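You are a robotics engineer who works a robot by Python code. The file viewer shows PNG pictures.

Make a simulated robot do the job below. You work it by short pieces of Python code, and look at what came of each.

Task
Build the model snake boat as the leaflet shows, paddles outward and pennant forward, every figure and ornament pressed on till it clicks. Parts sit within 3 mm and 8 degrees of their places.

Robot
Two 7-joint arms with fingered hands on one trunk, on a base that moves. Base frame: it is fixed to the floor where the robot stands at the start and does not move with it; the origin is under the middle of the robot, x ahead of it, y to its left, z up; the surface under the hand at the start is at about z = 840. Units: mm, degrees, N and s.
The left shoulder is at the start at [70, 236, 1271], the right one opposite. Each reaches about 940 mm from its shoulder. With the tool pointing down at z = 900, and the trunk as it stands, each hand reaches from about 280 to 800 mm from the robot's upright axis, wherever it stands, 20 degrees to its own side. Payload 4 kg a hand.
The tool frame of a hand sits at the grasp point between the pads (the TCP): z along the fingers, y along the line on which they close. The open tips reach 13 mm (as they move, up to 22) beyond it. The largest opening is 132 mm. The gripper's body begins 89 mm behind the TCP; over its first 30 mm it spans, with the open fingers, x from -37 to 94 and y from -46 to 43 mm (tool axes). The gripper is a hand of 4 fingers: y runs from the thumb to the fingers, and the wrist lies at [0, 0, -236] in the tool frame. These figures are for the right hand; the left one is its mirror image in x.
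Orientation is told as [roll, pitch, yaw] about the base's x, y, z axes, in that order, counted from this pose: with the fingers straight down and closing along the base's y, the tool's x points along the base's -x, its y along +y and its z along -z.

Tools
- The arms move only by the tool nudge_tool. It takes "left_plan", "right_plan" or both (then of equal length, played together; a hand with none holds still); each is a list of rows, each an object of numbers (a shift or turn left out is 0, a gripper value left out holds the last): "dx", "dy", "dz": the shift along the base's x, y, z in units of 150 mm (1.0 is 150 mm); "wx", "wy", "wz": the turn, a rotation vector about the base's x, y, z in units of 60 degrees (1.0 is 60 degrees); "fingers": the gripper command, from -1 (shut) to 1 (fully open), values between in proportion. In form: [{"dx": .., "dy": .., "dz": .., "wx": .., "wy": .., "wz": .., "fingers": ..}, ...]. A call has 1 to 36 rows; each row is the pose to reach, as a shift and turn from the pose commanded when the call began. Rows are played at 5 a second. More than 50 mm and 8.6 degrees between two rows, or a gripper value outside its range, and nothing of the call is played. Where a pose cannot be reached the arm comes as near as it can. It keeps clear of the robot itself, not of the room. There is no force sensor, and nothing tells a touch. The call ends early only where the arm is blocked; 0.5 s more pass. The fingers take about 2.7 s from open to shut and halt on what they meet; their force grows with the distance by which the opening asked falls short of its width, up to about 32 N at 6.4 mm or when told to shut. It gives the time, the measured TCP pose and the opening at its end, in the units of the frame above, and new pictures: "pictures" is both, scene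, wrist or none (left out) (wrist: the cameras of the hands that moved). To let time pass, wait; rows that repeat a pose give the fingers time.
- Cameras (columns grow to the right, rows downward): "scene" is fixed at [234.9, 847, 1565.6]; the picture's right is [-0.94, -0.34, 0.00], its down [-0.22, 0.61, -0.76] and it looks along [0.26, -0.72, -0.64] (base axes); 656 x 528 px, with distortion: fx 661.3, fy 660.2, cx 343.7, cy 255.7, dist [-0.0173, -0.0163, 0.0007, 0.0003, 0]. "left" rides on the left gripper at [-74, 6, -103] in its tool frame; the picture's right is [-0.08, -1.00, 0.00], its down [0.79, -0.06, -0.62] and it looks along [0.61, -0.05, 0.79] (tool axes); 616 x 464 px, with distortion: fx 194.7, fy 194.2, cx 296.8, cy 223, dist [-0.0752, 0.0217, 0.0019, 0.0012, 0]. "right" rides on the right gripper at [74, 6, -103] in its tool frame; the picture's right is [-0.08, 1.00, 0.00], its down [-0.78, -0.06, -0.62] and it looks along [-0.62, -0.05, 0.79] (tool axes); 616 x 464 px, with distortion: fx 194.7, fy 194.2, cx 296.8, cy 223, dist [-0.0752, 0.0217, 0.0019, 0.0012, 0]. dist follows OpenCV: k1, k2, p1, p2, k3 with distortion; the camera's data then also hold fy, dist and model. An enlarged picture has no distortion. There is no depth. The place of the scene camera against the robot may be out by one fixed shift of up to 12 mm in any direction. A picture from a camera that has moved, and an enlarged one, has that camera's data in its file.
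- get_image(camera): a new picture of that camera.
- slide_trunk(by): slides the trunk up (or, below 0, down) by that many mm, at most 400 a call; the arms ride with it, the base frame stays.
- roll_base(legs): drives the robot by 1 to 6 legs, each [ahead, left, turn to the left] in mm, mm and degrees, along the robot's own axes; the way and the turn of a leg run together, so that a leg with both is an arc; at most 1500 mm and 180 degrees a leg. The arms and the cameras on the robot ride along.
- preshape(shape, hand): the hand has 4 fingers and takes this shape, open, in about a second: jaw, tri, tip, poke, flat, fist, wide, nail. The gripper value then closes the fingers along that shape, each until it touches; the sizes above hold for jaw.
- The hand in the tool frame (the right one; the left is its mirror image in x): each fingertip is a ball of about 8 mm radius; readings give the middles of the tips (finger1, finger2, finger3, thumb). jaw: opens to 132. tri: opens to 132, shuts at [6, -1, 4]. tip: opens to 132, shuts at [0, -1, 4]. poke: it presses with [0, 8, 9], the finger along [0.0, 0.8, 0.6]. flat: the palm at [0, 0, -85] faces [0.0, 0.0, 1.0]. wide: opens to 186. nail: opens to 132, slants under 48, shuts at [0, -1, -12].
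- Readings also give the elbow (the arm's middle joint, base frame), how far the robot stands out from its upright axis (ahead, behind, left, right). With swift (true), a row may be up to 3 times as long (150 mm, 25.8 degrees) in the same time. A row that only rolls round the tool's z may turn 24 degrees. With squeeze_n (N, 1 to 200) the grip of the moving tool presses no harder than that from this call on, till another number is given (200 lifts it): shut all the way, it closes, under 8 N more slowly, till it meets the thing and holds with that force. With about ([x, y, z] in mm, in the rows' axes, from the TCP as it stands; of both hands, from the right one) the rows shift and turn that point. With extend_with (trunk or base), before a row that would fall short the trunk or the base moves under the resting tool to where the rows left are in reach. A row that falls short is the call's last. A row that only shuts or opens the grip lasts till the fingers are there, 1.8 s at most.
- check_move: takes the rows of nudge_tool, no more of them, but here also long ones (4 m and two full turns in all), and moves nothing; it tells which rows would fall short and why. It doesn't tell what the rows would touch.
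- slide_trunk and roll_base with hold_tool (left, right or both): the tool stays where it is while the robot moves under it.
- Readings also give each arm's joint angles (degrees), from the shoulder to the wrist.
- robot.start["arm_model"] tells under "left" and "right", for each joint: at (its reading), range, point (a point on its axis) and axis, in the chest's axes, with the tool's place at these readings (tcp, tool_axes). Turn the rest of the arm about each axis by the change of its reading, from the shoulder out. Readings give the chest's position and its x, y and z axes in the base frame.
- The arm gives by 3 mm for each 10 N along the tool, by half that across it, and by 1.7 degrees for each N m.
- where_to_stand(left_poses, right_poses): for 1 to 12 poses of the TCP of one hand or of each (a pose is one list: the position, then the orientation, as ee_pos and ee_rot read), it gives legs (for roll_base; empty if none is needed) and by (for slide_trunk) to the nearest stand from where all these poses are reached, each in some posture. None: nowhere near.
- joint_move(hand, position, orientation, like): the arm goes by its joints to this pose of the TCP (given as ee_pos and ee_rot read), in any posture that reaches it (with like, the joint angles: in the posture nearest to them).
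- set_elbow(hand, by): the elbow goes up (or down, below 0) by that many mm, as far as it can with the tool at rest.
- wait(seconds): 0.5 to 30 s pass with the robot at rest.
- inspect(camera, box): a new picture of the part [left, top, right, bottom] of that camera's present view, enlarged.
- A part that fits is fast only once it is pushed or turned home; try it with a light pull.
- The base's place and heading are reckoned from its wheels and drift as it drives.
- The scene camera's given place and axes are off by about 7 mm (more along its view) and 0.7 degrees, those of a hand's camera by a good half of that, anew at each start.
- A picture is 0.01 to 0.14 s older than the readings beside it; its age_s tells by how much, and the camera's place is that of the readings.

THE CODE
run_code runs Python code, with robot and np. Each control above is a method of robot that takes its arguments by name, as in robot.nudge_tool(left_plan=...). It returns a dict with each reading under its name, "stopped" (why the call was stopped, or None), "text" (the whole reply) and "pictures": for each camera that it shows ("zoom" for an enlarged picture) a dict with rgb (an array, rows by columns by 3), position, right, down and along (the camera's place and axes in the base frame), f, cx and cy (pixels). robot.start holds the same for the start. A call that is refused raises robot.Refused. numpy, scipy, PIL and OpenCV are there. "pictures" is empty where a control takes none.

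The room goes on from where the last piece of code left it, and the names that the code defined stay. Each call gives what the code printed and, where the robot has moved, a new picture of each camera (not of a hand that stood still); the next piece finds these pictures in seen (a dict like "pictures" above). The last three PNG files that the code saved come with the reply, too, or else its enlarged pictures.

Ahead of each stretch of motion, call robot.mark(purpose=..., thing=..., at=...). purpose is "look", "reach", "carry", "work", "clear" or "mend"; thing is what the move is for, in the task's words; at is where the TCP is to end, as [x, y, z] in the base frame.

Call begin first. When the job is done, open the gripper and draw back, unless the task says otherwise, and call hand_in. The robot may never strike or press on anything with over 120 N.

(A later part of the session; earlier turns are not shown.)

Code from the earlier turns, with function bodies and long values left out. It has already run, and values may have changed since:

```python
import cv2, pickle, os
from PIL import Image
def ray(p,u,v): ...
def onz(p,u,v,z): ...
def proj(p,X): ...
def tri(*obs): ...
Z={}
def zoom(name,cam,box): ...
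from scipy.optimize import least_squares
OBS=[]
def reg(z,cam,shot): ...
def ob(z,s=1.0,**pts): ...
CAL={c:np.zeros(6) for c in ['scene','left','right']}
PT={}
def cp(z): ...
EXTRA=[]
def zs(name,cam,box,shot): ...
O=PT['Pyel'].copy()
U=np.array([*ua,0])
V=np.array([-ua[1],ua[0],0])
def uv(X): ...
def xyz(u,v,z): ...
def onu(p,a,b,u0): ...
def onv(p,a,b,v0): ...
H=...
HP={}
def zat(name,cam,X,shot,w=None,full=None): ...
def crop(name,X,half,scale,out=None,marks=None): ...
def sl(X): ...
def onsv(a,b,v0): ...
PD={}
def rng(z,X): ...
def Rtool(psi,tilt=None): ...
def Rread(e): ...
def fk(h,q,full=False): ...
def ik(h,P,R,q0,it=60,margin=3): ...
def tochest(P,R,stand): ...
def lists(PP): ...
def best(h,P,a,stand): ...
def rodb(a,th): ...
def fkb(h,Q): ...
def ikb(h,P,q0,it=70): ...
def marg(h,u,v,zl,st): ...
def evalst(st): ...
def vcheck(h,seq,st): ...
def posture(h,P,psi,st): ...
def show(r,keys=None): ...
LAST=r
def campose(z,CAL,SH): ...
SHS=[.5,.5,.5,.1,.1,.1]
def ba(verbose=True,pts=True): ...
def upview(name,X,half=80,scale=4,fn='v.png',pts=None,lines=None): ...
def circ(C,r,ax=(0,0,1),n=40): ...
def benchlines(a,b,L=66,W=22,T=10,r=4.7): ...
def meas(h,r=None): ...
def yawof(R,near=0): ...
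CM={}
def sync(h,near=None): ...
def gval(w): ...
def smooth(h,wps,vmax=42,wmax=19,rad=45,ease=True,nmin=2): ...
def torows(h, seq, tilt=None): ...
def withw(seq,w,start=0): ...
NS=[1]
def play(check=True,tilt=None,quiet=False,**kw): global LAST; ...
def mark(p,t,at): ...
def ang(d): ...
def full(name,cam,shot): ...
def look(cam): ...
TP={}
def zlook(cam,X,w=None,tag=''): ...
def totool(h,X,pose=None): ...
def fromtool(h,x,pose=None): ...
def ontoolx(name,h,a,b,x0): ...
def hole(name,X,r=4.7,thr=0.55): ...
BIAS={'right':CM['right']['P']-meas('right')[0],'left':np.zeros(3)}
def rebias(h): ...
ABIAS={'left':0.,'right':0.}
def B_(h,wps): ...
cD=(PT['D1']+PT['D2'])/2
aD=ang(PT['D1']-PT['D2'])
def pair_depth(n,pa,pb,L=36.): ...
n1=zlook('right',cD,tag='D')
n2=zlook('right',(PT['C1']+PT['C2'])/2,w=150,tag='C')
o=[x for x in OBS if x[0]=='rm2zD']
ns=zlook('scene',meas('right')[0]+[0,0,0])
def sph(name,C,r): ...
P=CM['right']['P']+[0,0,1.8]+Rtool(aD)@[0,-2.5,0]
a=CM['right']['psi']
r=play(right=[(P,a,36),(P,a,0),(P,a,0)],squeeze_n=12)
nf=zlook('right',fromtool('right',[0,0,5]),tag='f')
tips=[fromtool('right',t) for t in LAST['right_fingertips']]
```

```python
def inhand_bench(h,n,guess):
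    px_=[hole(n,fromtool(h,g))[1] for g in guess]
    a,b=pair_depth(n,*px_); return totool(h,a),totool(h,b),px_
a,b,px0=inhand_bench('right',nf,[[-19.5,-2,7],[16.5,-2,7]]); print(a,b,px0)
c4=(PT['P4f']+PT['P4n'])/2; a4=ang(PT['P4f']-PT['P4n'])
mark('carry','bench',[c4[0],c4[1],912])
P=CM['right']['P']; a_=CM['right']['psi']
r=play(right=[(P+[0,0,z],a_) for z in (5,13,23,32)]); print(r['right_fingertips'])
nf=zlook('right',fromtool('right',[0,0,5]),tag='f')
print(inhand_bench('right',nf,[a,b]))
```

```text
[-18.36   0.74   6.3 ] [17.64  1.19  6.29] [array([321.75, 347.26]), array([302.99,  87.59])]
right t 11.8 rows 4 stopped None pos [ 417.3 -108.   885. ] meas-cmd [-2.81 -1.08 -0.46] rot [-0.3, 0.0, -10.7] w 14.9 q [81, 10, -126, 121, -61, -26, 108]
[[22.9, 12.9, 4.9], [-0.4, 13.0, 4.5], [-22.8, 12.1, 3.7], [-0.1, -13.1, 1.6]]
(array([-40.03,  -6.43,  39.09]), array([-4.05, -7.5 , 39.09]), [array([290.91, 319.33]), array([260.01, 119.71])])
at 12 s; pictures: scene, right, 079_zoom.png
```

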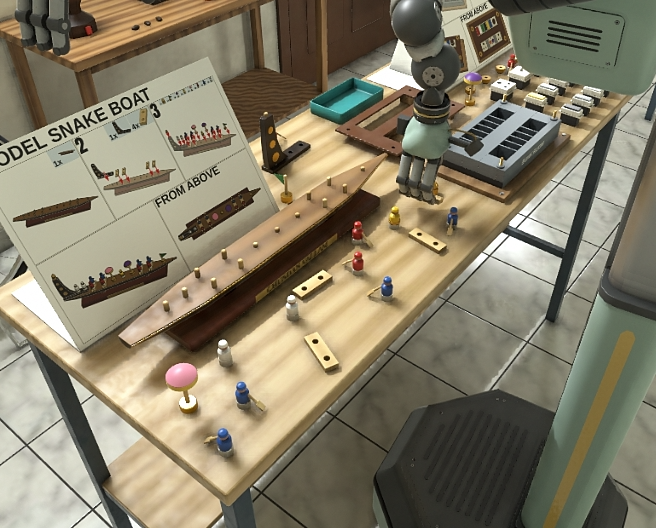

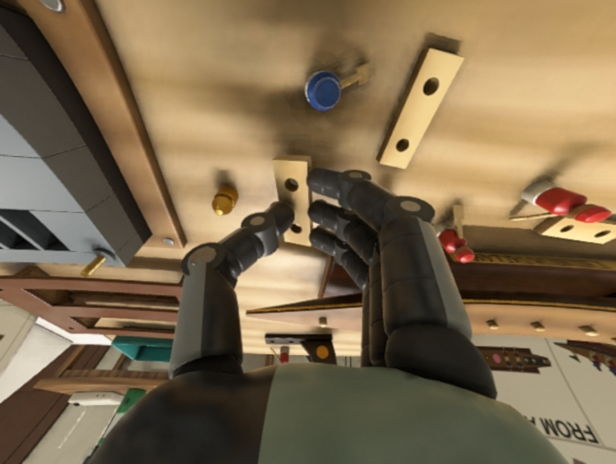

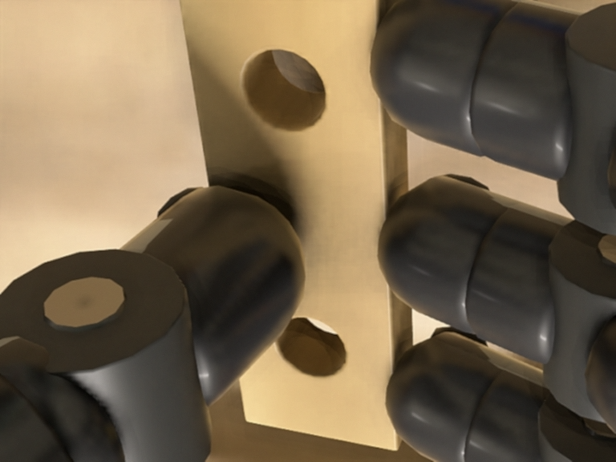

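```python
mark('mend','bench',[417,-108,865])
P=CM['right']['P'].copy(); a_=CM['right']['psi']
r=play(right=[(P+[0,0,-z],a_) for z in (8,15,20,21)]+[(P+[0,0,-21],a_,36),(P+[0,0,-21],a_,36),(P+[0,0,-5],a_,36),(P+[0,0,20],a_,36),(P+[0,0,35],a_,36)])
r=robot.preshape(shape='nail',hand='right'); LAST=r; NS[0]+=1; print(r['right_fingertips'],r['right_width'],r['right_ee_pos'])
```

```text
right t 15.2 rows 9 stopped None pos [ 417.2 -106.9  922.8] meas-cmd [-2.91  0.02  2.34] rot [-0.1, 0.0, -10.6] w 37.4 q [85, 10, -123, 126, -65, -23, 113]
[[22.8, 97.7, -8.1], [-0.5, 72.3, 6.2], [-23.3, 92.2, -3.7], [-0.4, -73.7, 4.6]] 131.7 [416.9, -106.8, 922.5]
at 16 s; pictures: scene, right
```

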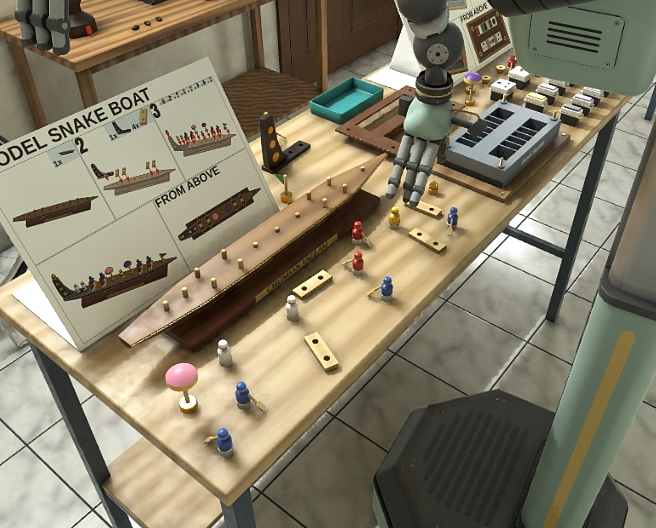

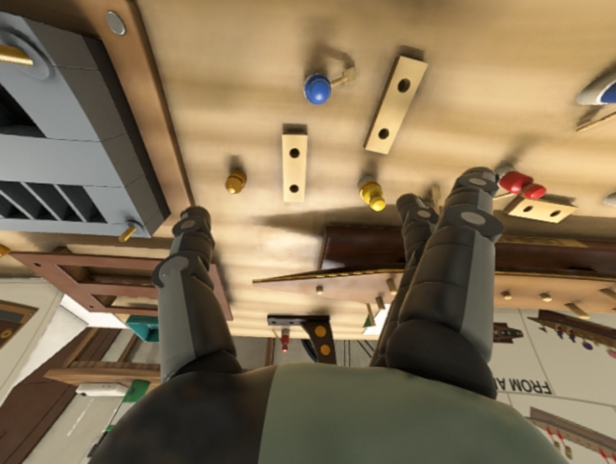

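```python
P=CM['right']['P'].copy()
r=play(right=[(P,a_,34)],squeeze_n=200); print(r['right_fingertips'])
if abs(r['right_width']-34)>3:
    r=play(right=[(P,a_,34)]); print(r['right_fingertips'])
n1=zlook('right',cD,tag='D')
px_=[hole(n1,PT[k]+[0,-2,0])[1] for k in('D1','D2')]; print(pair_depth(n1,*px_))
n3=zlook('right',fromtool('right',[0,0,0]),w=200,tag='f')
ns=zlook('scene',meas('right')[0]+[0,20,10])
```

```text
right t 18.8 rows 1 stopped None pos [ 417.  -106.9  922.5] meas-cmd [-3.11  0.02  2.04] rot [-0.2, 0.0, -10.6] w 33.3 q [85, 10, -123, 126, -65, -23, 113]
[[23.1, 100.7, -10.3], [-0.4, 23.9, -11.6], [-22.9, 100.6, -10.8], [0.2, -28.0, -11.9]]
(array([ 436.96, -114.91,  849.03]), array([ 402.39, -104.87,  849.03]))
at 19 s; pictures: scene, right, 088_zoom.png, 089_zoom.png, 091_zoom.png
```

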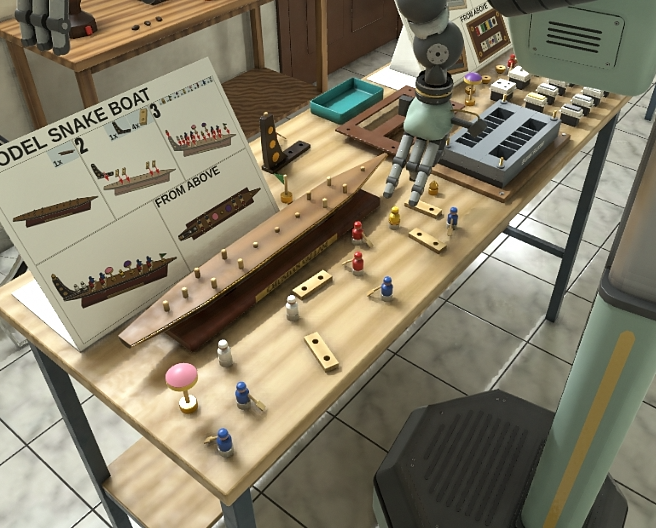

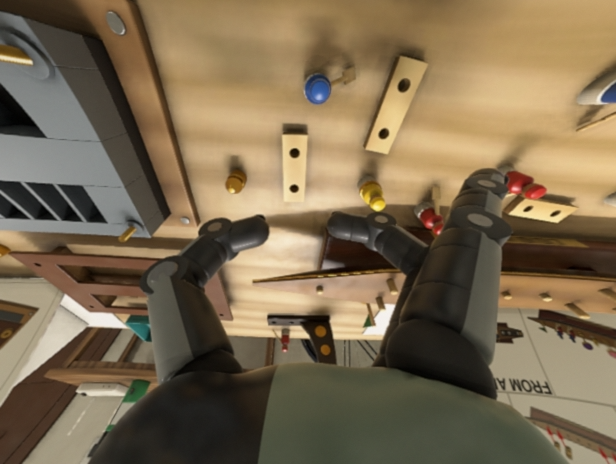

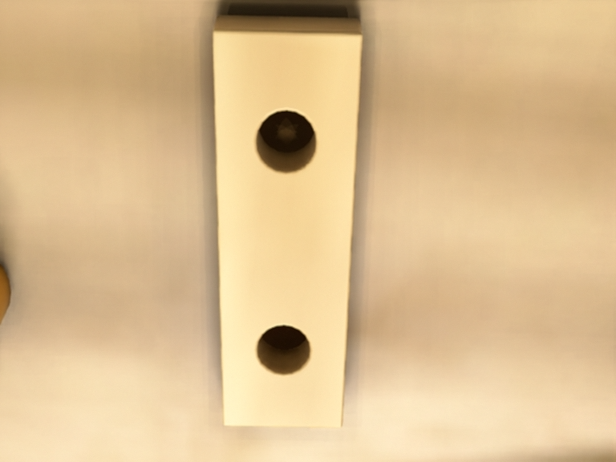

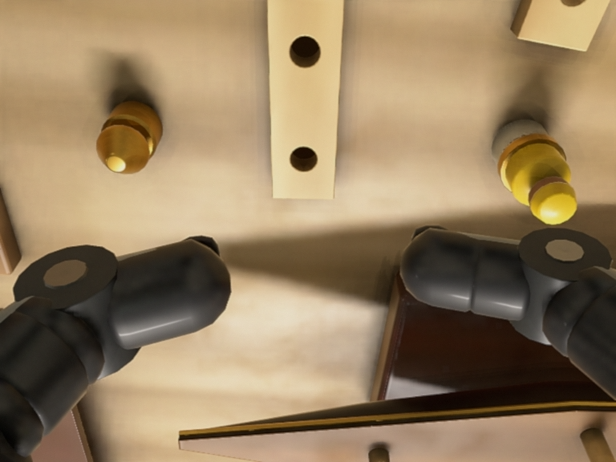

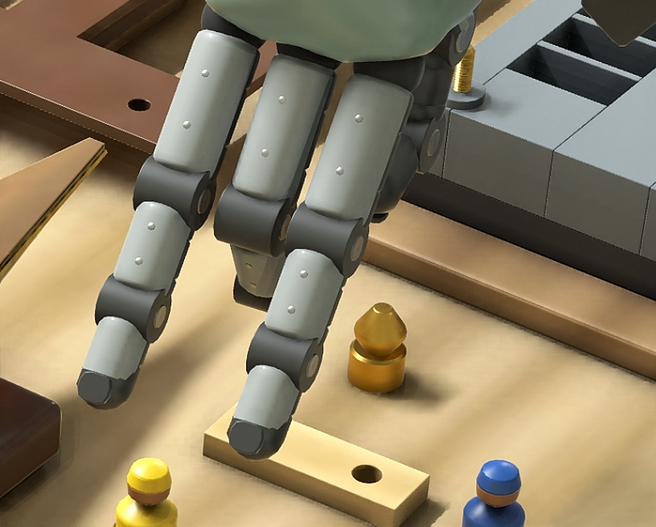

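```python
def arcpts(name,c,r,a0,a1,n=25,span=0.35):
    g=cv2.GaussianBlur(Z[name]['rgb'].astype(np.float32).mean(2),(0,0),0.8); out=[]
    for a in np.radians(np.linspace(a0,a1,n)):
        d=np.array([np.cos(a),np.sin(a)]); t=np.arange(r*(1-span),r*(1+span),0.25); q=(c+np.outer(t,d)).astype(np.float32)
        v=cv2.remap(g,q[:,0][None],q[:,1][None],cv2.INTER_LINEAR)[0]; k=np.argmax(np.gradient(v)); out.append(q[k])
    return np.array(out)
nm='rm3zf'; pose=TP['rm3']
cs=[((965-.5)/2+8,(385-.5)/2-68,52),((948)/2+8,642/2-68,46),(935/2+8,850/2-68,42)]
arcs=[arcpts(nm,np.array(c[:2]),c[2],125,215) for c in cs]+[arcpts(nm,np.array([318/2+8,690/2-68]),55,-45,30)]
im=Z[nm]['rgb'].copy(); im=cv2.resize(im,None,fx=2,fy=2)
for A in arcs:
    for p in A: cv2.circle(im,(int(p[0]*2),int(p[1]*2)),1,(0,255,0),-1)
Image.fromarray(im).save('v1.png')
T=[np.array([23,25.9,4.7]),np.array([0,25.9,4.7]),np.array([-23,25.9,4.7]),np.array([0,-27.6,3.7])]
def f(x):
    C=dict(CAL); c=CAL['right'].copy(); c[:3]=x[:3]; C['right']=c; p=campose(nm,C,{}); r=[]
    for i,(A,t) in enumerate(zip(arcs,T)):
        X=fromtool('right',t,pose)
        for a,b in A:
            o,d=ray(p,a,b); r.append(np.linalg.norm(np.cross(X-o,d))-(x[3] if i<3 else x[4]))
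    return np.array(r)
s=least_squares(f,[0,0,0,8,9],loss='soft_l1',f_scale=.15); print(s.x,np.std(s.fun),np.sqrt(np.diag(np.linalg.inv(s.jac.T@s.jac)))*.2,CAL['right'])
```

```text
[-1.21 -0.56 -0.83  7.22 10.37] 0.21329865178532903 [0.26 0.07 0.46 0.22 0.27] [ 0.41 -0.09  0.75 -0.12 -0.11 -0.07]
at 19 s; pictures: v1.png
```

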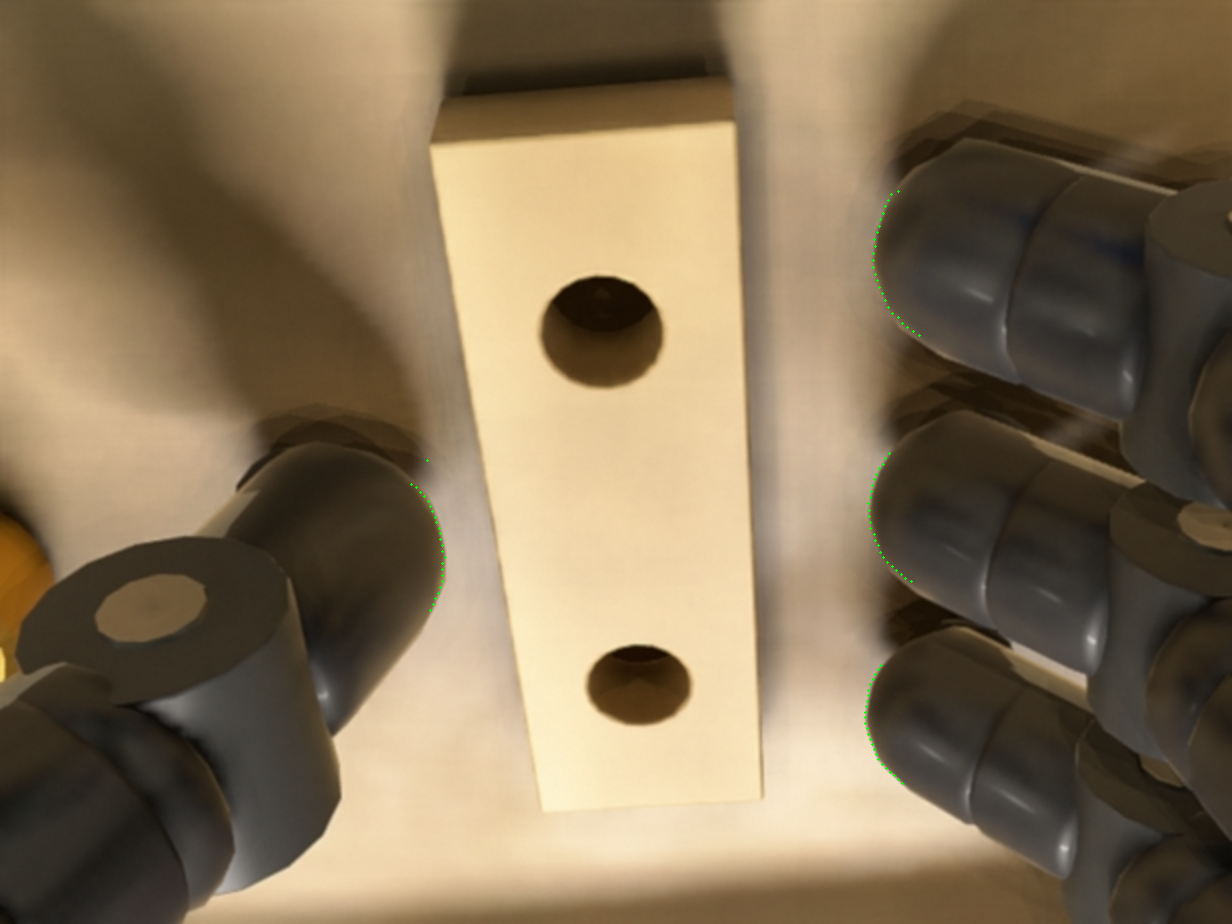

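```python
EXTRA.append(lambda P,C:(C['right'][:3]-[-1.5,-0.56,-0.8])/[.4,.4,.6])
# bench D has moved: rename later views
OBS[:]=[o for o in OBS if not (o[0] in ('rm3zD','rm3zC'))]
sh='rm%d'%NS[0]; print(sh)
n2=zlook('right',(PT['C1']+PT['C2'])/2,w=110,tag='C')
for k in('C1','C2'):
    C,px,rr,rms=hole(n2,PT[k]); ob(n2,1,**{k:tuple(px)}); print(k,C-PT[k],rr,rms)
for a,b in (('A1','A2'),('B1','B2'),('C1','C2'),('D1','D2'),('P4f','P4n'),('P3f','P3n'),('P2f','P2n'),('P1f','P1n')):
    print(a,np.linalg.norm(PT[a]-PT[b]))
ba(pts=False)
for n,a,b,x in [('mid distal',379,218,10),('thumb distal',214,228,12),('thumb mid',163,272,13),('spare distal',486,178,33),('spare mid',479,220,34)]:
    print(n,ontoolx(sh,'right',a,b,x))
for n,a,b,x in [('f1 distal',378,175,33),('f1 mid',430,209,34),('thumb distal',235,222,12),('thumb mid',186,262,13)]:
    print('jaw36',n,ontoolx('rm2','right',a,b,x))
for n,a,b,x in [('f1 distal',360,174,33),('f1 mid',413,207,34),('thumb distal',249,221,12),('thumb mid',199,258,13)]:
    print('jaw20',n,ontoolx('rm4','right',a,b,x))
H['Y']+= [('r20',295,20),('l22',345,363)]; H['R2']+=[('r20',428,99),('l22',254,299)]; H['R1']+=[('l22',113,350)]; H['Bl3']+=[('l22',34,441)]
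H['W1']+=[('r21',556,121),('l21',189,270)]; H['W2']+=[('r21',346,61),('l21',410,348)]; H['Bl1']+=[('l21',101,379)]
H['R3']=[('r6',211,292),('r22',175,401)]; H['R4']=[('s15',421,99),('r23',104,174)]; H['purple']+=[('r23',493,200)]; H['pentop']+=[('r22',501,140),('s24',240,421)]
for k,o in H.items():
    X,e=tri(*[(cp(z),a,b) for z,a,b in o]); HP[k]=X; print(k,X,uv(X),e)
```

```text
rm8
C1 [2.04 0.07 0.  ] 4.555926949482936 0.08309475089876987
C2 [2.05 0.1  0.  ] 4.525670349774129 0.08725926177939486
A1 35.75291837617211
B1 36.14769057932968
C1 35.980906885604014
D1 35.99406292730338
P4f 35.98974645484808
P3f 35.99564416332678
P2f 36.04911560824057
P1f 35.94934989582762
cost 19.6 325
scene [  0.75   4.57 -15.1   -0.67   0.15  -0.21] +- [3.79 3.78 2.82 0.19 0.19 0.17]
left [ 1.94  0.93 -0.55 -0.22 -0.37 -0.16] +- [1.86 1.67 1.6  0.17 0.15 0.18]
right [-1.42 -0.55 -0.69 -0.18 -0.11 -0.04] +- [0.4  0.39 0.58 0.14 0.17 0.14]
g0 [ 0.14 -1.88 -0.08 -0.01  0.01  0.25] +- [1.14 1.42 0.45 0.05 0.05 0.11]
l0 [-0.06 -0.05 -0.31  0.06  0.01  0.  ]
l1 [ 0.04 -0.04  0.35 -0.02  0.02 -0.01]
r0 [ 0.06  0.04  0.22 -0.01 -0.04 -0.01]
r1 [ 0.06  0.18 -0.25  0.02 -0.   -0.01]
rm2 [ 0.69 -0.16  0.07 -0.02 -0.06 -0.03]
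rm8 [-0.86  0.01 -0.09 -0.    0.09  0.03]
mid distal [ 10.    43.01 -20.3 ]
thumb distal [ 12.   -45.13 -22.97]
thumb mid [ 13.   -57.6  -52.45]
spare distal [ 33.    85.53 -25.13]
spare mid [ 34.    59.61 -54.96]
jaw36 f1 distal [ 33.    40.33 -15.71]
jaw36 f1 mid [ 34.    48.34 -47.16]
jaw36 thumb distal [ 12.   -34.85 -18.51]
jaw36 thumb mid [ 13.   -49.94 -47.23]
jaw20 f1 distal [ 33.    32.09 -12.74]
jaw20 f1 mid [ 34.    43.   -44.93]
jaw20 thumb distal [ 12.   -27.48 -17.93]
jaw20 thumb mid [ 13.   -45.35 -44.75]
W1 [590.38 337.55 879.67] [-215.42  -95.23  879.67] [0.4, 0.8, 0.7, 0.5, 1.1]
Bl1 [534.2  394.65 879.58] [-251.34 -166.82  879.58] [0.8, 1.5, 1.2, 0.2]
Bl2 [522.85 466.61 880.26] [-315.78 -200.79  880.26] [0.6, 0.5, 1.1]
W2 [535.64 223.   879.65] [ -89.33 -110.07  879.65] [0.3, 0.8, 0.2, 0.7]
Bl3 [413.05 134.58 879.68] [  33.92 -197.57  879.68] [0.6, 0.2, 0.5, 0.7]
R1 [474.25  93.18 878.84] [  53.35 -126.28  878.84] [0.4, 0.3, 0.6, 0.3]
R2 [500.02  18.45 879.58] [115.77 -77.77 879.58] [0.7, 0.9, 0.2, 0.3, 0.4]
Y [452.32 -44.67 878.57] [ 190.9  -102.55  878.57] [0.8, 0.4, 1.1, 1.6, 0.2]
Bl4 [355.71 -77.82 878.97] [ 253.45 -183.29  878.97] [0.1, 0.2, 0.1]
Fin [ 412.68 -169.95  866.02] [322.28 -99.64 866.02] [0.5, 0.6, 0.6]
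pink [601.   423.5  908.05] [-300.2  -112.9   908.05] [0.7, 0.9, 0.3]
purple [ 417.43 -551.11  906.07] [681.5   27.86 906.07] [1.1, 1.2, 1.2]
pentop [664.79 -54.51 896.02] [131.65 101.72 896.02] [0.5, 0.2, 0.8, 0.5, 0.3]
R3 [ 772.31 -229.94  877.01] [263.   260.11 877.01] [0.0, 0.0]
R4 [ 354.78 -763.24  877.4 ] [902.51  37.01 877.4 ] [1.6, 1.6]
at 19 s; pictures: 093_zoom.png
```

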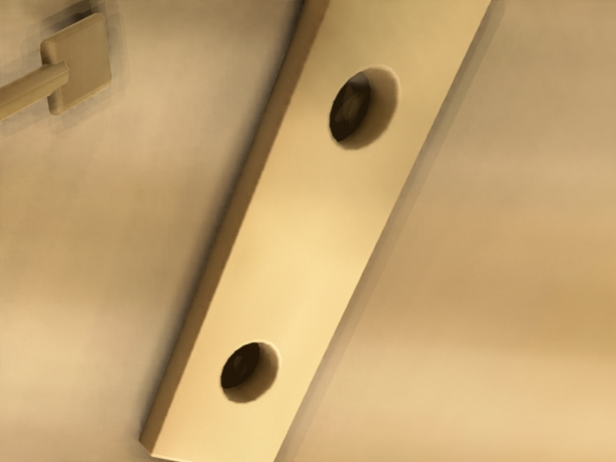

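```python
SHS[:3]=[.9,.9,.9]; SHS[3:]=[.12,.12,.12]
na=zlook('right',fromtool('right',[0,0,-10]),tag='n')
tips=[fromtool('right',t) for t in ([0,24.3,-11.7],[0,-27,-11.9])]
upview(na,np.array([308,232]),300,2,'v1.png',lines=[sph(na,tips[0],7.5),sph(na,tips[1],9.5)])
upview(ns,fromtool('right',[0,100,-10]),130,4,'v2.png',lines=[sph(ns,fromtool('right',[x,100.7,-10.5]),7.5) for x in(-23,23)])
full('lnow','left','l1'); zat('lnz','left',fromtool('right',[0,20,-10]),'l1',full=cp('lnow'))
```

```text
at 19 s; pictures: v1.png, v2.png
```

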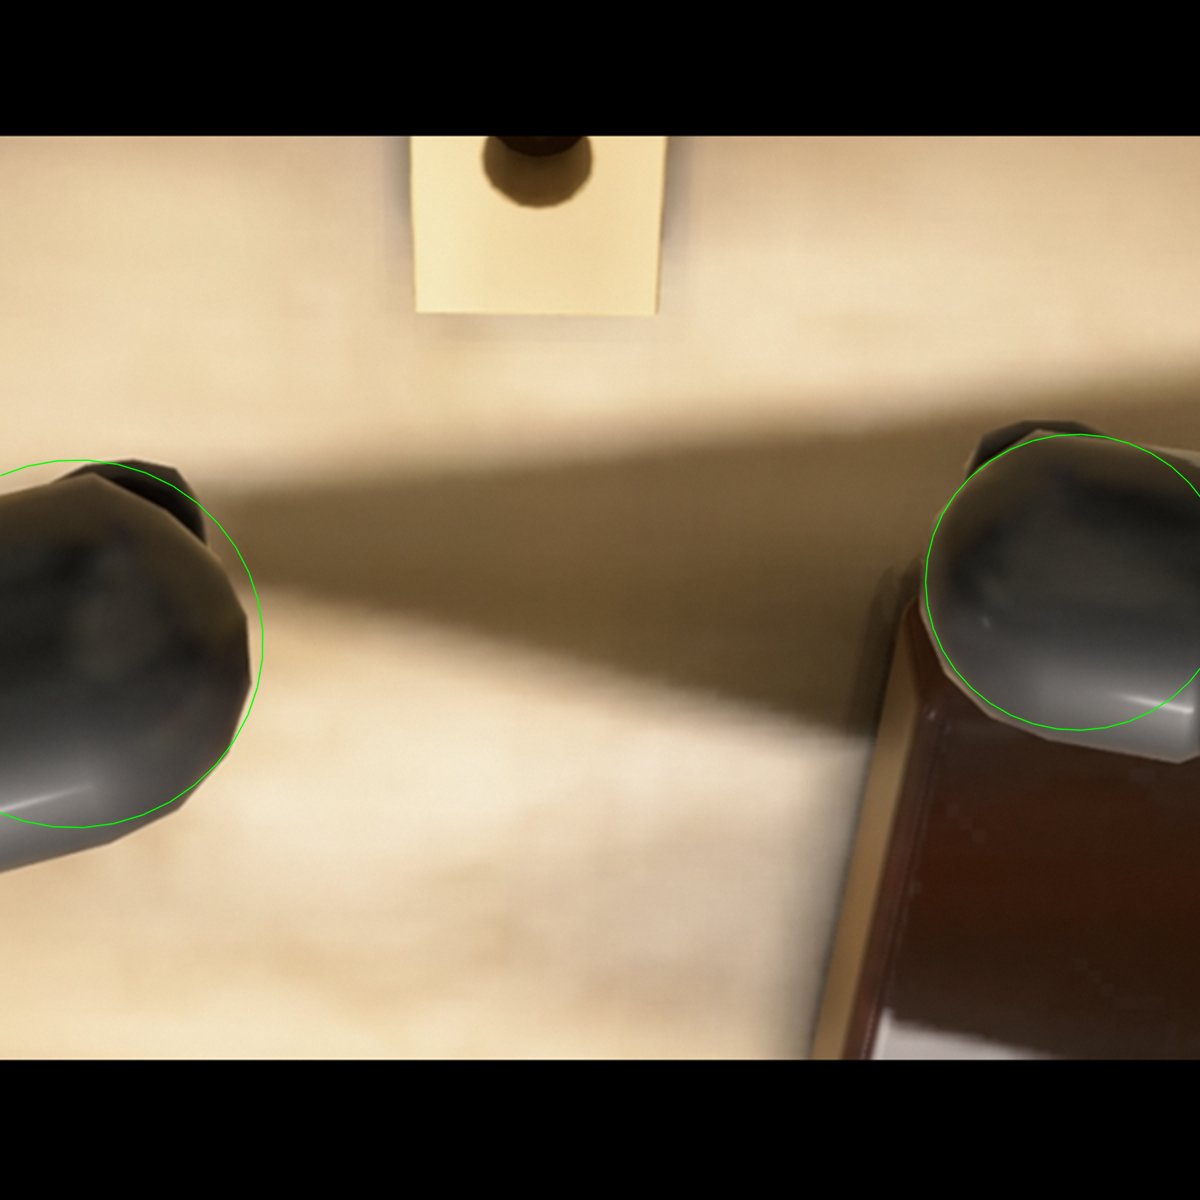

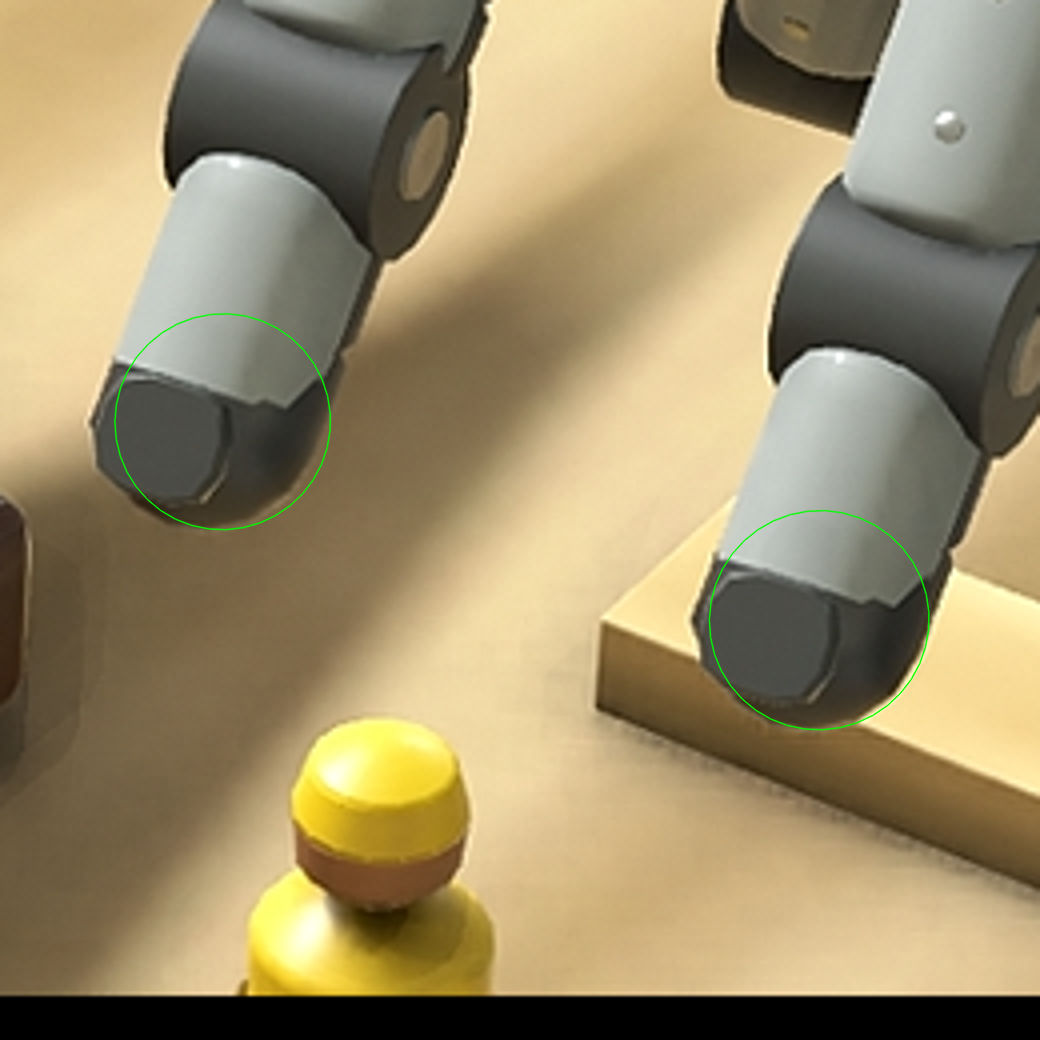

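```python
ba(verbose=False)
def setframe():
    global O,U,V,AV
    ks=dict(Ppen=(229.5,0),P4f=(155,18),P4n=(155,-18),P3f=(100,18),P3n=(100,-18),Ppur=(50,0),Pyel=(0,0),Ppink=(-50,0),P2f=(-100,18),P2n=(-100,-18),P1f=(-155,18),P1n=(-155,-18),P0b=(-194.5,0),P0a=(-229.5,0))
    A=np.array([PT[k][:2] for k in ks]); Bm=np.array(list(ks.values()),float); a=A-A.mean(0); b=Bm-Bm.mean(0)
    th=np.arctan2((b[:,0]*a[:,1]-b[:,1]*a[:,0]).sum(),(a*b).sum()); U=np.array([np.cos(th),np.sin(th),0]); V=np.array([-np.sin(th),np.cos(th),0])
    O=np.r_[A.mean(0),0]-Bm.mean(0)[0]*U-Bm.mean(0)[1]*V; AV=ang(V)
    return ks
PEG=setframe(); print(O,AV)
for k in PEG: print(k,uv(PT[k]))
ZT=np.mean([PT[k][2] for k in('A1','A2','B1','B2','C1','C2','D1','D2')])-9; ZD=np.mean([PT[k][2]-(16 if k[1].isdigit() else 7) for k in PEG]); print(ZT,ZD)
def fib(n):
    i=np.arange(n)+.5; z=1-2*i/n; t=np.pi*(1+5**.5)*i; return np.c_[np.sqrt(1-z*z)*np.cos(t),np.sqrt(1-z*z)*np.sin(t),z]
F40=fib(40)
def fingerpts(x,J,rt,hw):
    # J: tip, distal joint, mid joint, base as (y,z)
    out=[]; J=[np.array([x,*j],float) for j in J]; rr=[rt,rt+.8,rt+1.8,rt+3]
    for i in range(3):
        for t in np.linspace(0,1,5): out.append(J[i]*(1-t)+J[i+1]*t+F40*(rr[i]*(1-t)+rr[i+1]*t))
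    for j,r in ((J[1],rt+2.3),(J[2],rt+3.8)):
        for s in(-hw,0,hw): out.append(circ(j+[s,0,0],r,(1,1e-3,0),16))
    return np.vstack(out)
def handpts(h,shape,w):
    d=(w-34)/2; out=[]
    spare=[(100.7,-10.5),(84,-27),(61,-53),(31,-92)]
    if shape=='nail':
        fj=[(24.5+d,-11.7),(44+d*.85,-21.5),(56+d*.55,-53),(31,-92)]; tj=[(-27-d,-12),(-46-d*.85,-23),(-58-d*.55,-52.5),(-31,-92)]
    else:
        fj=[(24.7+d,5),(39.3+d*.93,-15.3),(47.7+d*.6,-47),(31,-92)]; tj=[(-26.5-d,3.7),(-34-d*.93,-18.5),(-49.4-d*.6,-47),(-31,-92)]
    act={'jaw':(23,0,-23),'tri':(23,0),'tip':(0,),'nail':(0,)}[shape]
    for x in(23,0,-23): out.append(fingerpts(x,fj if x in act else spare,7.5,10))
    out.append(fingerpts(0,tj,9.3,11.5))
    g=np.array(np.meshgrid(np.linspace(-40,40,9),np.linspace(-46,46,9),[-85,-100,-120],indexing='ij')).reshape(3,-1).T; out.append(g)
    out.append(np.array(np.meshgrid([45,60,75,94],[-12,6,24],[-89,-105,-120],indexing='ij')).reshape(3,-1).T)
    P=np.vstack(out)
    if h=='left': P[:,0]*=-1
    return P
def sd_cyl(P,c,r,z0,z1):
    a=np.hypot(P[:,0]-c[0],P[:,1]-c[1])-r; b=np.maximum(z0-P[:,2],P[:,2]-z1)
    return np.minimum(np.maximum(a,b),0)+np.hypot(np.maximum(a,0),np.maximum(b,0))
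def sd_box(P,c,a,hl,hw,z0,z1):
    d=P[:,:2]-np.array(c[:2]); ca,sa=np.cos(np.radians(a)),np.sin(np.radians(a))
    q=np.c_[abs(d@[ca,sa])-hl,abs(d@[-sa,ca])-hw,np.maximum(z0-P[:,2],P[:,2]-z1)]
    return np.minimum(q.max(1),0)+np.linalg.norm(np.maximum(q,0),axis=1)
def sd_cap(P,a,b,r):
    ab=b-a; t=np.clip((P-a)@ab/(ab@ab),0,1); return np.linalg.norm(P-a-np.outer(t,ab),axis=1)-r
WORLD={}
def put(name,kind,c,z,a=None): WORLD[name]=dict(kind=kind,c=np.array(c[:2],float),z=z,a=a)
def sdf(o,P):
    k,c,z,a=o['kind'],o['c'],o['z'],o['a']
    if k=='fig':
        d=np.minimum(sd_cyl(P,c,9.5,z,z+30),sd_cyl(P,c,6.5,z,z+44.5))
        if a is not None:
            e=np.array([np.cos(np.radians(a)),np.sin(np.radians(a)),0]); C=np.r_[c,z]
            d=np.minimum(d,np.minimum(sd_cap(P,C+e*8+[0,0,26],C+e*21+[0,0,14],1.8),sd_cap(P,C+e*23+[0,0,12],C+e*28+[0,0,8],4)))
        return d
    if k=='bench': return sd_box(P,c,a,33,11,z,z+9)
    if k=='umb': return np.minimum(np.minimum(sd_cyl(P,c,12,z,z+11),sd_cyl(P,c,3,z,z+60)),sd_cyl(P,c,20,z+57,z+72))
    if k=='fin': return sd_cyl(P,c,8.5,z,z+28)
    if k=='pen':
        e=np.array([np.cos(np.radians(a)),np.sin(np.radians(a))])
        return np.minimum(np.minimum(sd_cyl(P,c,11,z,z+13),sd_cyl(P,c,3,z,z+57)),sd_box(P,c+e*14,a,14,1,z+36,z+57))
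    if k=='stern':
        e=np.array([np.cos(np.radians(a)),np.sin(np.radians(a))])
        return np.min([sd_box(P,c-e*13,a,61,13,z,z+9),sd_box(P,c-e*64,a,13,9,z,z+128),sd_box(P,c-e*61,a,17,9,z,z+65),sd_box(P,c-e*55,a,22,9,z,z+32),sd_box(P,c-e*45,a,29,9,z,z+16)],0)
    if k=='box': return sd_box(P,c,a,*o['size'],z,o['z1'])
    if k=='cyl': return sd_cyl(P,c,o['r'],z,o['z1'])
    if k=='leaf':
        q=np.c_[(P-O)@U,(P-O)@V,P[:,2]]; d=(73+(q[:,2]-844)*0.56-q[:,1])*0.872
        return np.hypot(np.maximum(d,0),np.maximum(np.maximum(q[:,0]-90,q[:,2]-1107),0))
def box(name,c,a,hl,hw,z0,z1): put(name,'box',c,z0,a); WORLD[name].update(size=(hl,hw),z1=z1)
def cyl(name,c,r,z0,z1): put(name,'cyl',c,z0); WORLD[name].update(r=r,z1=z1)
PD['R4']=110.
for k in('W1','W2','Y','Bl1','Bl2','Bl3','Bl4','R1','R2','R3','R4'): put(k,'fig',HP[k],ZT,PD.get(k))
for k in 'ABC': put(k,'bench',(PT[k+'1']+PT[k+'2'])/2,ZT,ang(PT[k+'1']-PT[k+'2']))
px_=[hole(n1,np.array(g))[1] for g in([437,-114,849],[402,-104,849])]; d1,d2=[onz(cp(n1),*p,ZT+9) for p in px_]; print('D',d1,d2)
put('D','bench',(d1+d2)/2,ZT,ang(d1-d2)); put('Fin','fin',HP['Fin'],ZT); put('pink','umb',HP['pink'],ZT); put('purple','umb',HP['purple'],ZT)
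put('pen','pen',HP['pentop'],ZT,0.); put('stern','stern',PT['S2'],ZT,ang(PT['S1']-PT['S2'])); put('leaf','leaf',O,0)
AU=ang(U); box('plinth',O,AU,230,45,ZT,ZT+22); box('hull',O,AU,160,35,ZT,ZD); box('hull2',O,AU,230,25,ZT,ZD); box('hull3',O,AU,305,14,ZT+40,ZD)
for k in PEG: cyl(k,PT[k],4,ZD,PT[k][2])
for a,b in [(188,244),(135,70),(100,0)]: print('plate edge',uv(onz(cp('rm2'),a,b,ZT+12)))
def clear(h,shape,w,P,psi,skip=(),ups=(0,),extra=None,n=3):
    H_=handpts(h,shape,w)
    if extra is not None: H_=np.vstack([H_,extra])
    W=H_@Rtool(psi).T+P; W=np.vstack([W+[0,0,u] for u in ups]); out=[]
    for k,o in WORLD.items():
        if k in skip or (o['kind'] not in('box','leaf') and np.linalg.norm(o['c']-np.array(P[:2]))>200): continue
        out.append((round(float(sdf(o,W).min()),1),k))
    return sorted(out)[:n]
```

```text
[610.88 102.66   0.  ] -18.79381881844606
Ppen [230.14  -0.19 904.87]
P4f [155.3   18.05 913.59]
P4n [155.2  -17.95 913.68]
P3f [100.15  18.03 913.65]
P3n [100.07 -17.96 913.75]
Ppur [ 50.12   0.07 904.77]
Pyel [  0.1    0.02 904.79]
Ppink [-50.07  -0.25 904.81]
P2f [-100.04   18.2   913.64]
P2n [-99.91 -17.84 913.84]
P1f [-155.02   18.01  913.74]
P1n [-155.14  -17.94  913.86]
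P0b [-195.13   -0.02  913.93]
P0a [-230.28   -0.23  914.18]
840.8850398064299 897.7933746328957
D [ 434.26 -116.52  849.89] [ 399.7  -106.48  849.89]
plate edge [372.27 -45.01 852.89]
plate edge [ 363.75 -190.24  852.89]
plate edge [ 367.11 -215.93  852.89]
at 19 s; pictures: none, as the robot has not moved
```

```python
PEG.update(Ppen=(230,0),P0b=(-195,0),P0a=(-230,0))
box('swplate',xyz(505,-125,0),AU,138,88,ZT,ZT+13); box('swbox',xyz(505,-125,0),AU,120,68,ZT,ZT+65)
box('frame',xyz(490,88,0),AU,128,72,ZT,ZT+28)
def benchsearch(k,h,skip=(),shape='nail',dz=-1):
    o=WORLD[k]; out=[]
    for flip in(0,180):
        for al in range(-24,25,6):
            for da in(-10,-5,0,5,10):
                a=o['a']; P=np.r_[o['c']+al*np.array([np.cos(np.radians(a)),np.sin(np.radians(a))]),ZT+dz]
                c=clear(h,shape,32,P,a+flip+da,skip=(k,)+tuple(skip),n=2); out.append((c[0][0],flip,al,da,round(a+flip+da),c))
    out.sort(key=lambda x:-(min(x[0],8)-0.08*abs(x[2])-0.15*abs(x[3]))); print(k,h,round(o['a']))
    for x in out[:5]: print('   ',x)
benchsearch('C','right'); benchsearch('D','right'); benchsearch('D','right',('C',)); benchsearch('A','left'); benchsearch('B','left')
```

```text
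C right -25
    (8.9, 0, 24, 5, -20, [(8.9, 'R2'), (10.8, 'D')])
    (11.3, 0, 18, 10, -15, [(11.3, 'Bl4'), (12.2, 'D')])
    (6.8, 0, 18, 5, -20, [(6.8, 'Bl4'), (11.5, 'D')])
    (11.3, 0, 24, 10, -15, [(11.3, 'D'), (14.8, 'R2')])
    (5.7, 0, 12, 10, -15, [(5.7, 'Bl4'), (13.0, 'D')])
D right -16
    (1.3, 0, 0, -10, -26, [(1.3, 'Y'), (2.0, 'Fin')])
    (0.2, 0, -24, 5, -11, [(0.2, 'C'), (3.7, 'Y')])
    (-2.0, 0, -18, 5, -11, [(-2.0, 'Y'), (0.2, 'C')])
    (-0.8, 0, 24, 10, -6, [(-0.8, 'Y'), (1.6, 'Fin')])
    (-1.9, 0, -18, 10, -6, [(-1.9, 'C'), (1.2, 'Fin')])
D right -16
    (6.9, 0, -24, 10, -6, [(6.9, 'Fin'), (10.8, 'Y')])
    (3.7, 0, -24, 5, -11, [(3.7, 'Y'), (11.4, 'Fin')])
    (1.3, 0, 0, -10, -26, [(1.3, 'Y'), (2.0, 'Fin')])
    (1.2, 0, -18, 10, -6, [(1.2, 'Fin'), (5.0, 'Y')])
    (-2.0, 0, -18, 5, -11, [(-2.0, 'Y'), (5.4, 'Fin')])
A left -41
    (15.1, 0, 0, 0, -41, [(15.1, 'Bl1'), (21.7, 'W1')])
    (35.1, 180, 0, 0, 139, [(35.1, 'Bl3'), (56.1, 'W2')])
    (12.7, 0, -6, 0, -41, [(12.7, 'Bl1'), (26.2, 'W1')])
    (16.4, 0, 6, 0, -41, [(16.4, 'Bl1'), (17.2, 'W1')])
    (38.9, 180, -6, 0, 139, [(38.9, 'Bl3'), (56.2, 'Bl1')])
B left 65
    (-12.0, 0, 0, 0, 65, [(-12.0, 'hull'), (-7.4, 'plinth')])
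    (-12.0, 0, -6, 0, 65, [(-12.0, 'hull'), (-6.8, 'plinth')])
    (-12.0, 0, 6, 0, 65, [(-12.0, 'hull'), (-8.1, 'plinth')])
    (-12.0, 0, 0, -5, 60, [(-12.0, 'hull'), (-7.8, 'plinth')])
    (-12.0, 0, 0, 5, 70, [(-12.0, 'hull'), (-6.7, 'plinth')])
at 19 s; pictures: none, as the robot has not moved
```

```python
def dirv(a): return np.array([np.cos(np.radians(a)),np.sin(np.radians(a)),0.])
o=WORLD['C']
for al,da in((15,7),(17,7),(18,6),(20,5)):
    P=np.r_[o['c'],ZT-1]+al*dirv(o['a']); print(al,da,clear('right','nail',32,P,o['a']+da,skip=('C',),n=4))
Pc=np.r_[o['c'],897]+18*dirv(o['a']); ac=o['a']+6
BIAS['right']=np.array([2.7,0.3,-1.]); ABIAS['right']=0.
mark('reach','bench',[Pc[0],Pc[1],840])
s=smooth('right',B_('right',[(Pc+[0,0,18],ac),(Pc,ac)]),vmax=30,rad=20)
r=play(right=s)
n2=zlook('right',(PT['C1']+PT['C2'])/2,tag='C')
for k in('C1','C2'):
    C,px,rr,rms=hole(n2,PT[k]); ob(n2,1,**{k:tuple(px)}); print(k,C-PT[k],rr,rms)
```

```text
15 7 [(5.8, 'Bl4'), (12.1, 'D'), (18.8, 'R2'), (21.4, 'R1')]
17 7 [(7.6, 'Bl4'), (11.9, 'D'), (17.1, 'R2'), (21.2, 'R1')]
18 6 [(7.6, 'Bl4'), (11.6, 'D'), (15.0, 'R2'), (21.3, 'R1')]
20 5 [(8.6, 'Bl4'), (11.3, 'D'), (11.9, 'R2'), (21.6, 'R1')]
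right t 20.2 rows 5 stopped None pos [403.2 -28.3 895.8] meas-cmd [-1.84 -0.32 -0.2 ] rot [-0.1, -0.1, -19.1] w 34.4 q [79, -4, -121, 116, -67, -23, 127]
C1 [ 0.44 -0.06  0.  ] 4.637708861901745 0.064730702772893
C2 [ 0.44 -0.02  0.  ] 4.6236904589871415 0.056526773575236056
at 20 s; pictures: scene, right, 100_zoom.png
```

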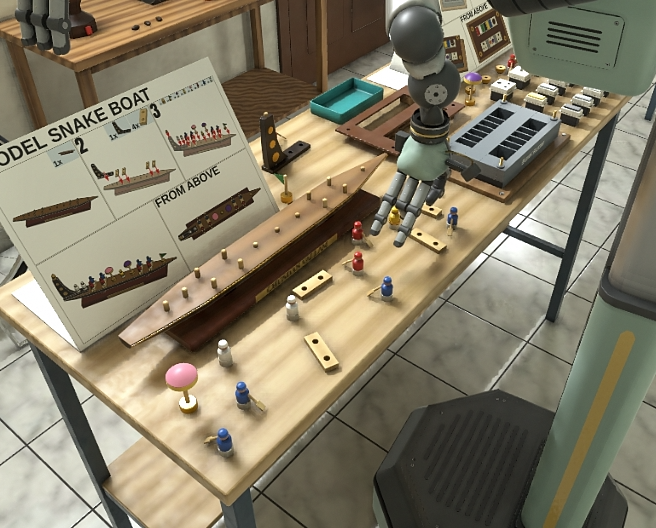

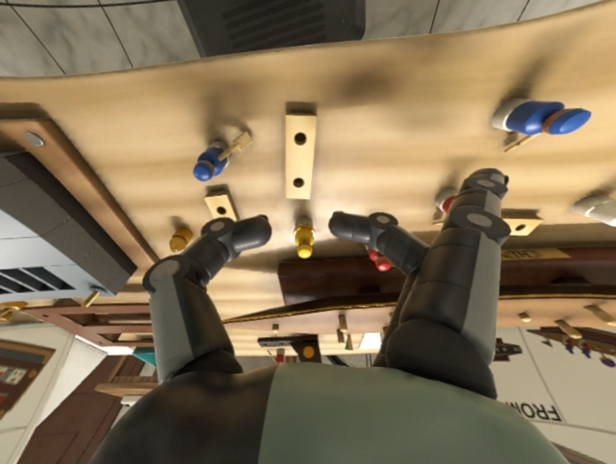

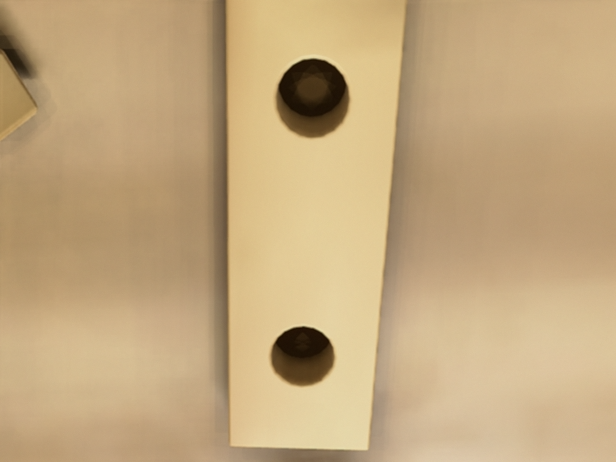

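```python
px_=[hole(n2,PT[k])[1] for k in('C1','C2')]; a,b=pair_depth(n2,*px_); ta,tb=totool('right',a),totool('right',b); print(a,ta,tb)
P,R=meas('right'); d=R@(ta-[0,-0.5,-1.5-9]); print(d)
T=CM['right']['P']+d; a_=CM['right']['psi']
s=smooth('right',[(CM['right']['P']+[d[0],d[1],-15],a_),(T,a_)],vmax=18,rad=10)
r=play(right=s); print(r['right_fingertips'])
nf=zlook('right',fromtool('right',[15,0,-8]),tag='f')
print(inhand_bench('right',nf,[[0,0,-10.5],[36,3.7,-10.5]]))
```

```text
[402.83 -28.36 849.86] [ 0.42 -0.1  45.94] [36.21  3.76 45.87]
[ -0.2    0.39 -56.44]
right t 21.6 rows 5 stopped None pos [402.3 -27.5 841. ] meas-cmd [-2.54  0.09  1.44] rot [-0.2, -0.2, -19.0] w 34.4 q [74, -4, -126, 108, -61, -26, 120]
[[23.1, 100.7, -10.3], [0.5, 25.3, -10.6], [-22.9, 102.0, -11.4], [0.0, -26.8, -13.4]]
(array([-0.77, -0.85, -6.95]), array([35.01,  3.12, -7.09]), [array([311.18, 350.1 ]), array([325.73,  33.52])])
at 22 s; pictures: scene, right, 105_zoom.png
```

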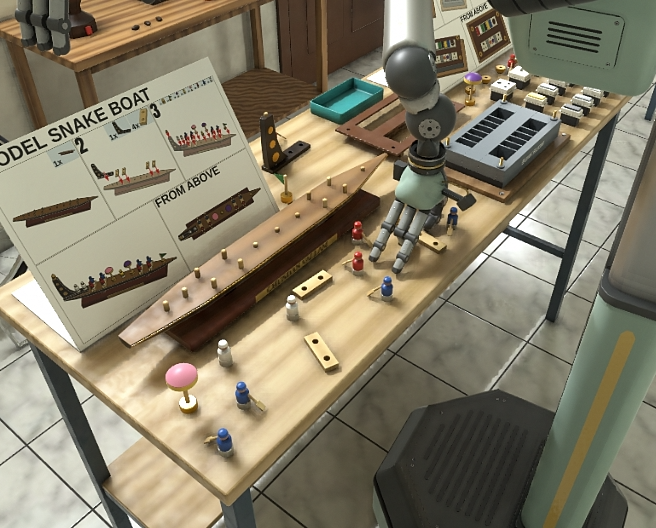

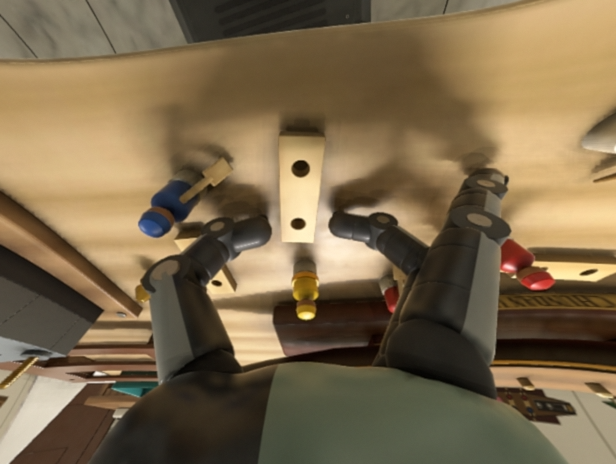

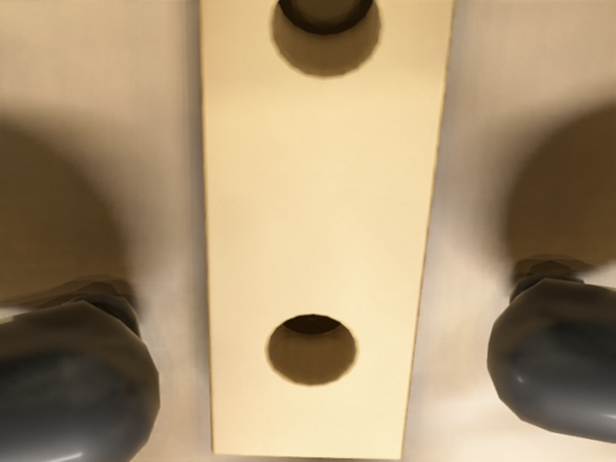

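```python
nf=zlook('right',fromtool('right',[18,0,-8]),w=125,tag='f')
print(inhand_bench('right',nf,[[0,0,-10.5],[36,3.7,-10.5]]))
```

```text
(array([ 0.87, -0.7 , -8.97]), array([36.65,  3.24, -9.11]), [array([310.91, 350.91]), array([322.87,  85.51])])
at 22 s; pictures: 107_zoom.png
```

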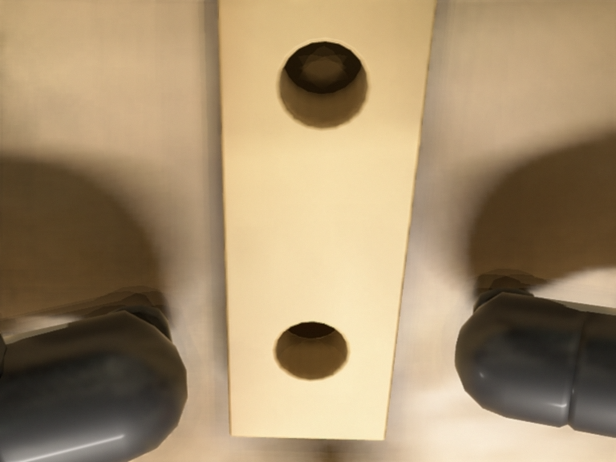

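```python
P=CM['right']['P'].copy()
r=play(right=[(P,a_,0)],squeeze_n=5); print(r['right_fingertips'])
nf=zlook('right',fromtool('right',[18,0,-8]),w=125,tag='f')
print(inhand_bench('right',nf,[[0,0,-9],[36,2,-9]]))
```

```text
right t 23.3 rows 1 stopped None pos [401.6 -26.7 842.7] meas-cmd [-3.24  0.89  3.14] rot [-0.1, -0.1, -19.1] w 16.3 q [74, -4, -126, 108, -61, -26, 120]
[[23.0, 94.1, -4.7], [0.2, 14.4, -10.9], [-22.8, 94.3, -4.6], [0.3, -20.7, -13.8]]
(array([-1.66, -1.3 , -7.7 ]), array([34.34, -1.12, -7.76]), [array([311.58, 360.57]), array([287.  ,  96.75])])
at 23 s; pictures: scene, right, 111_zoom.png
```

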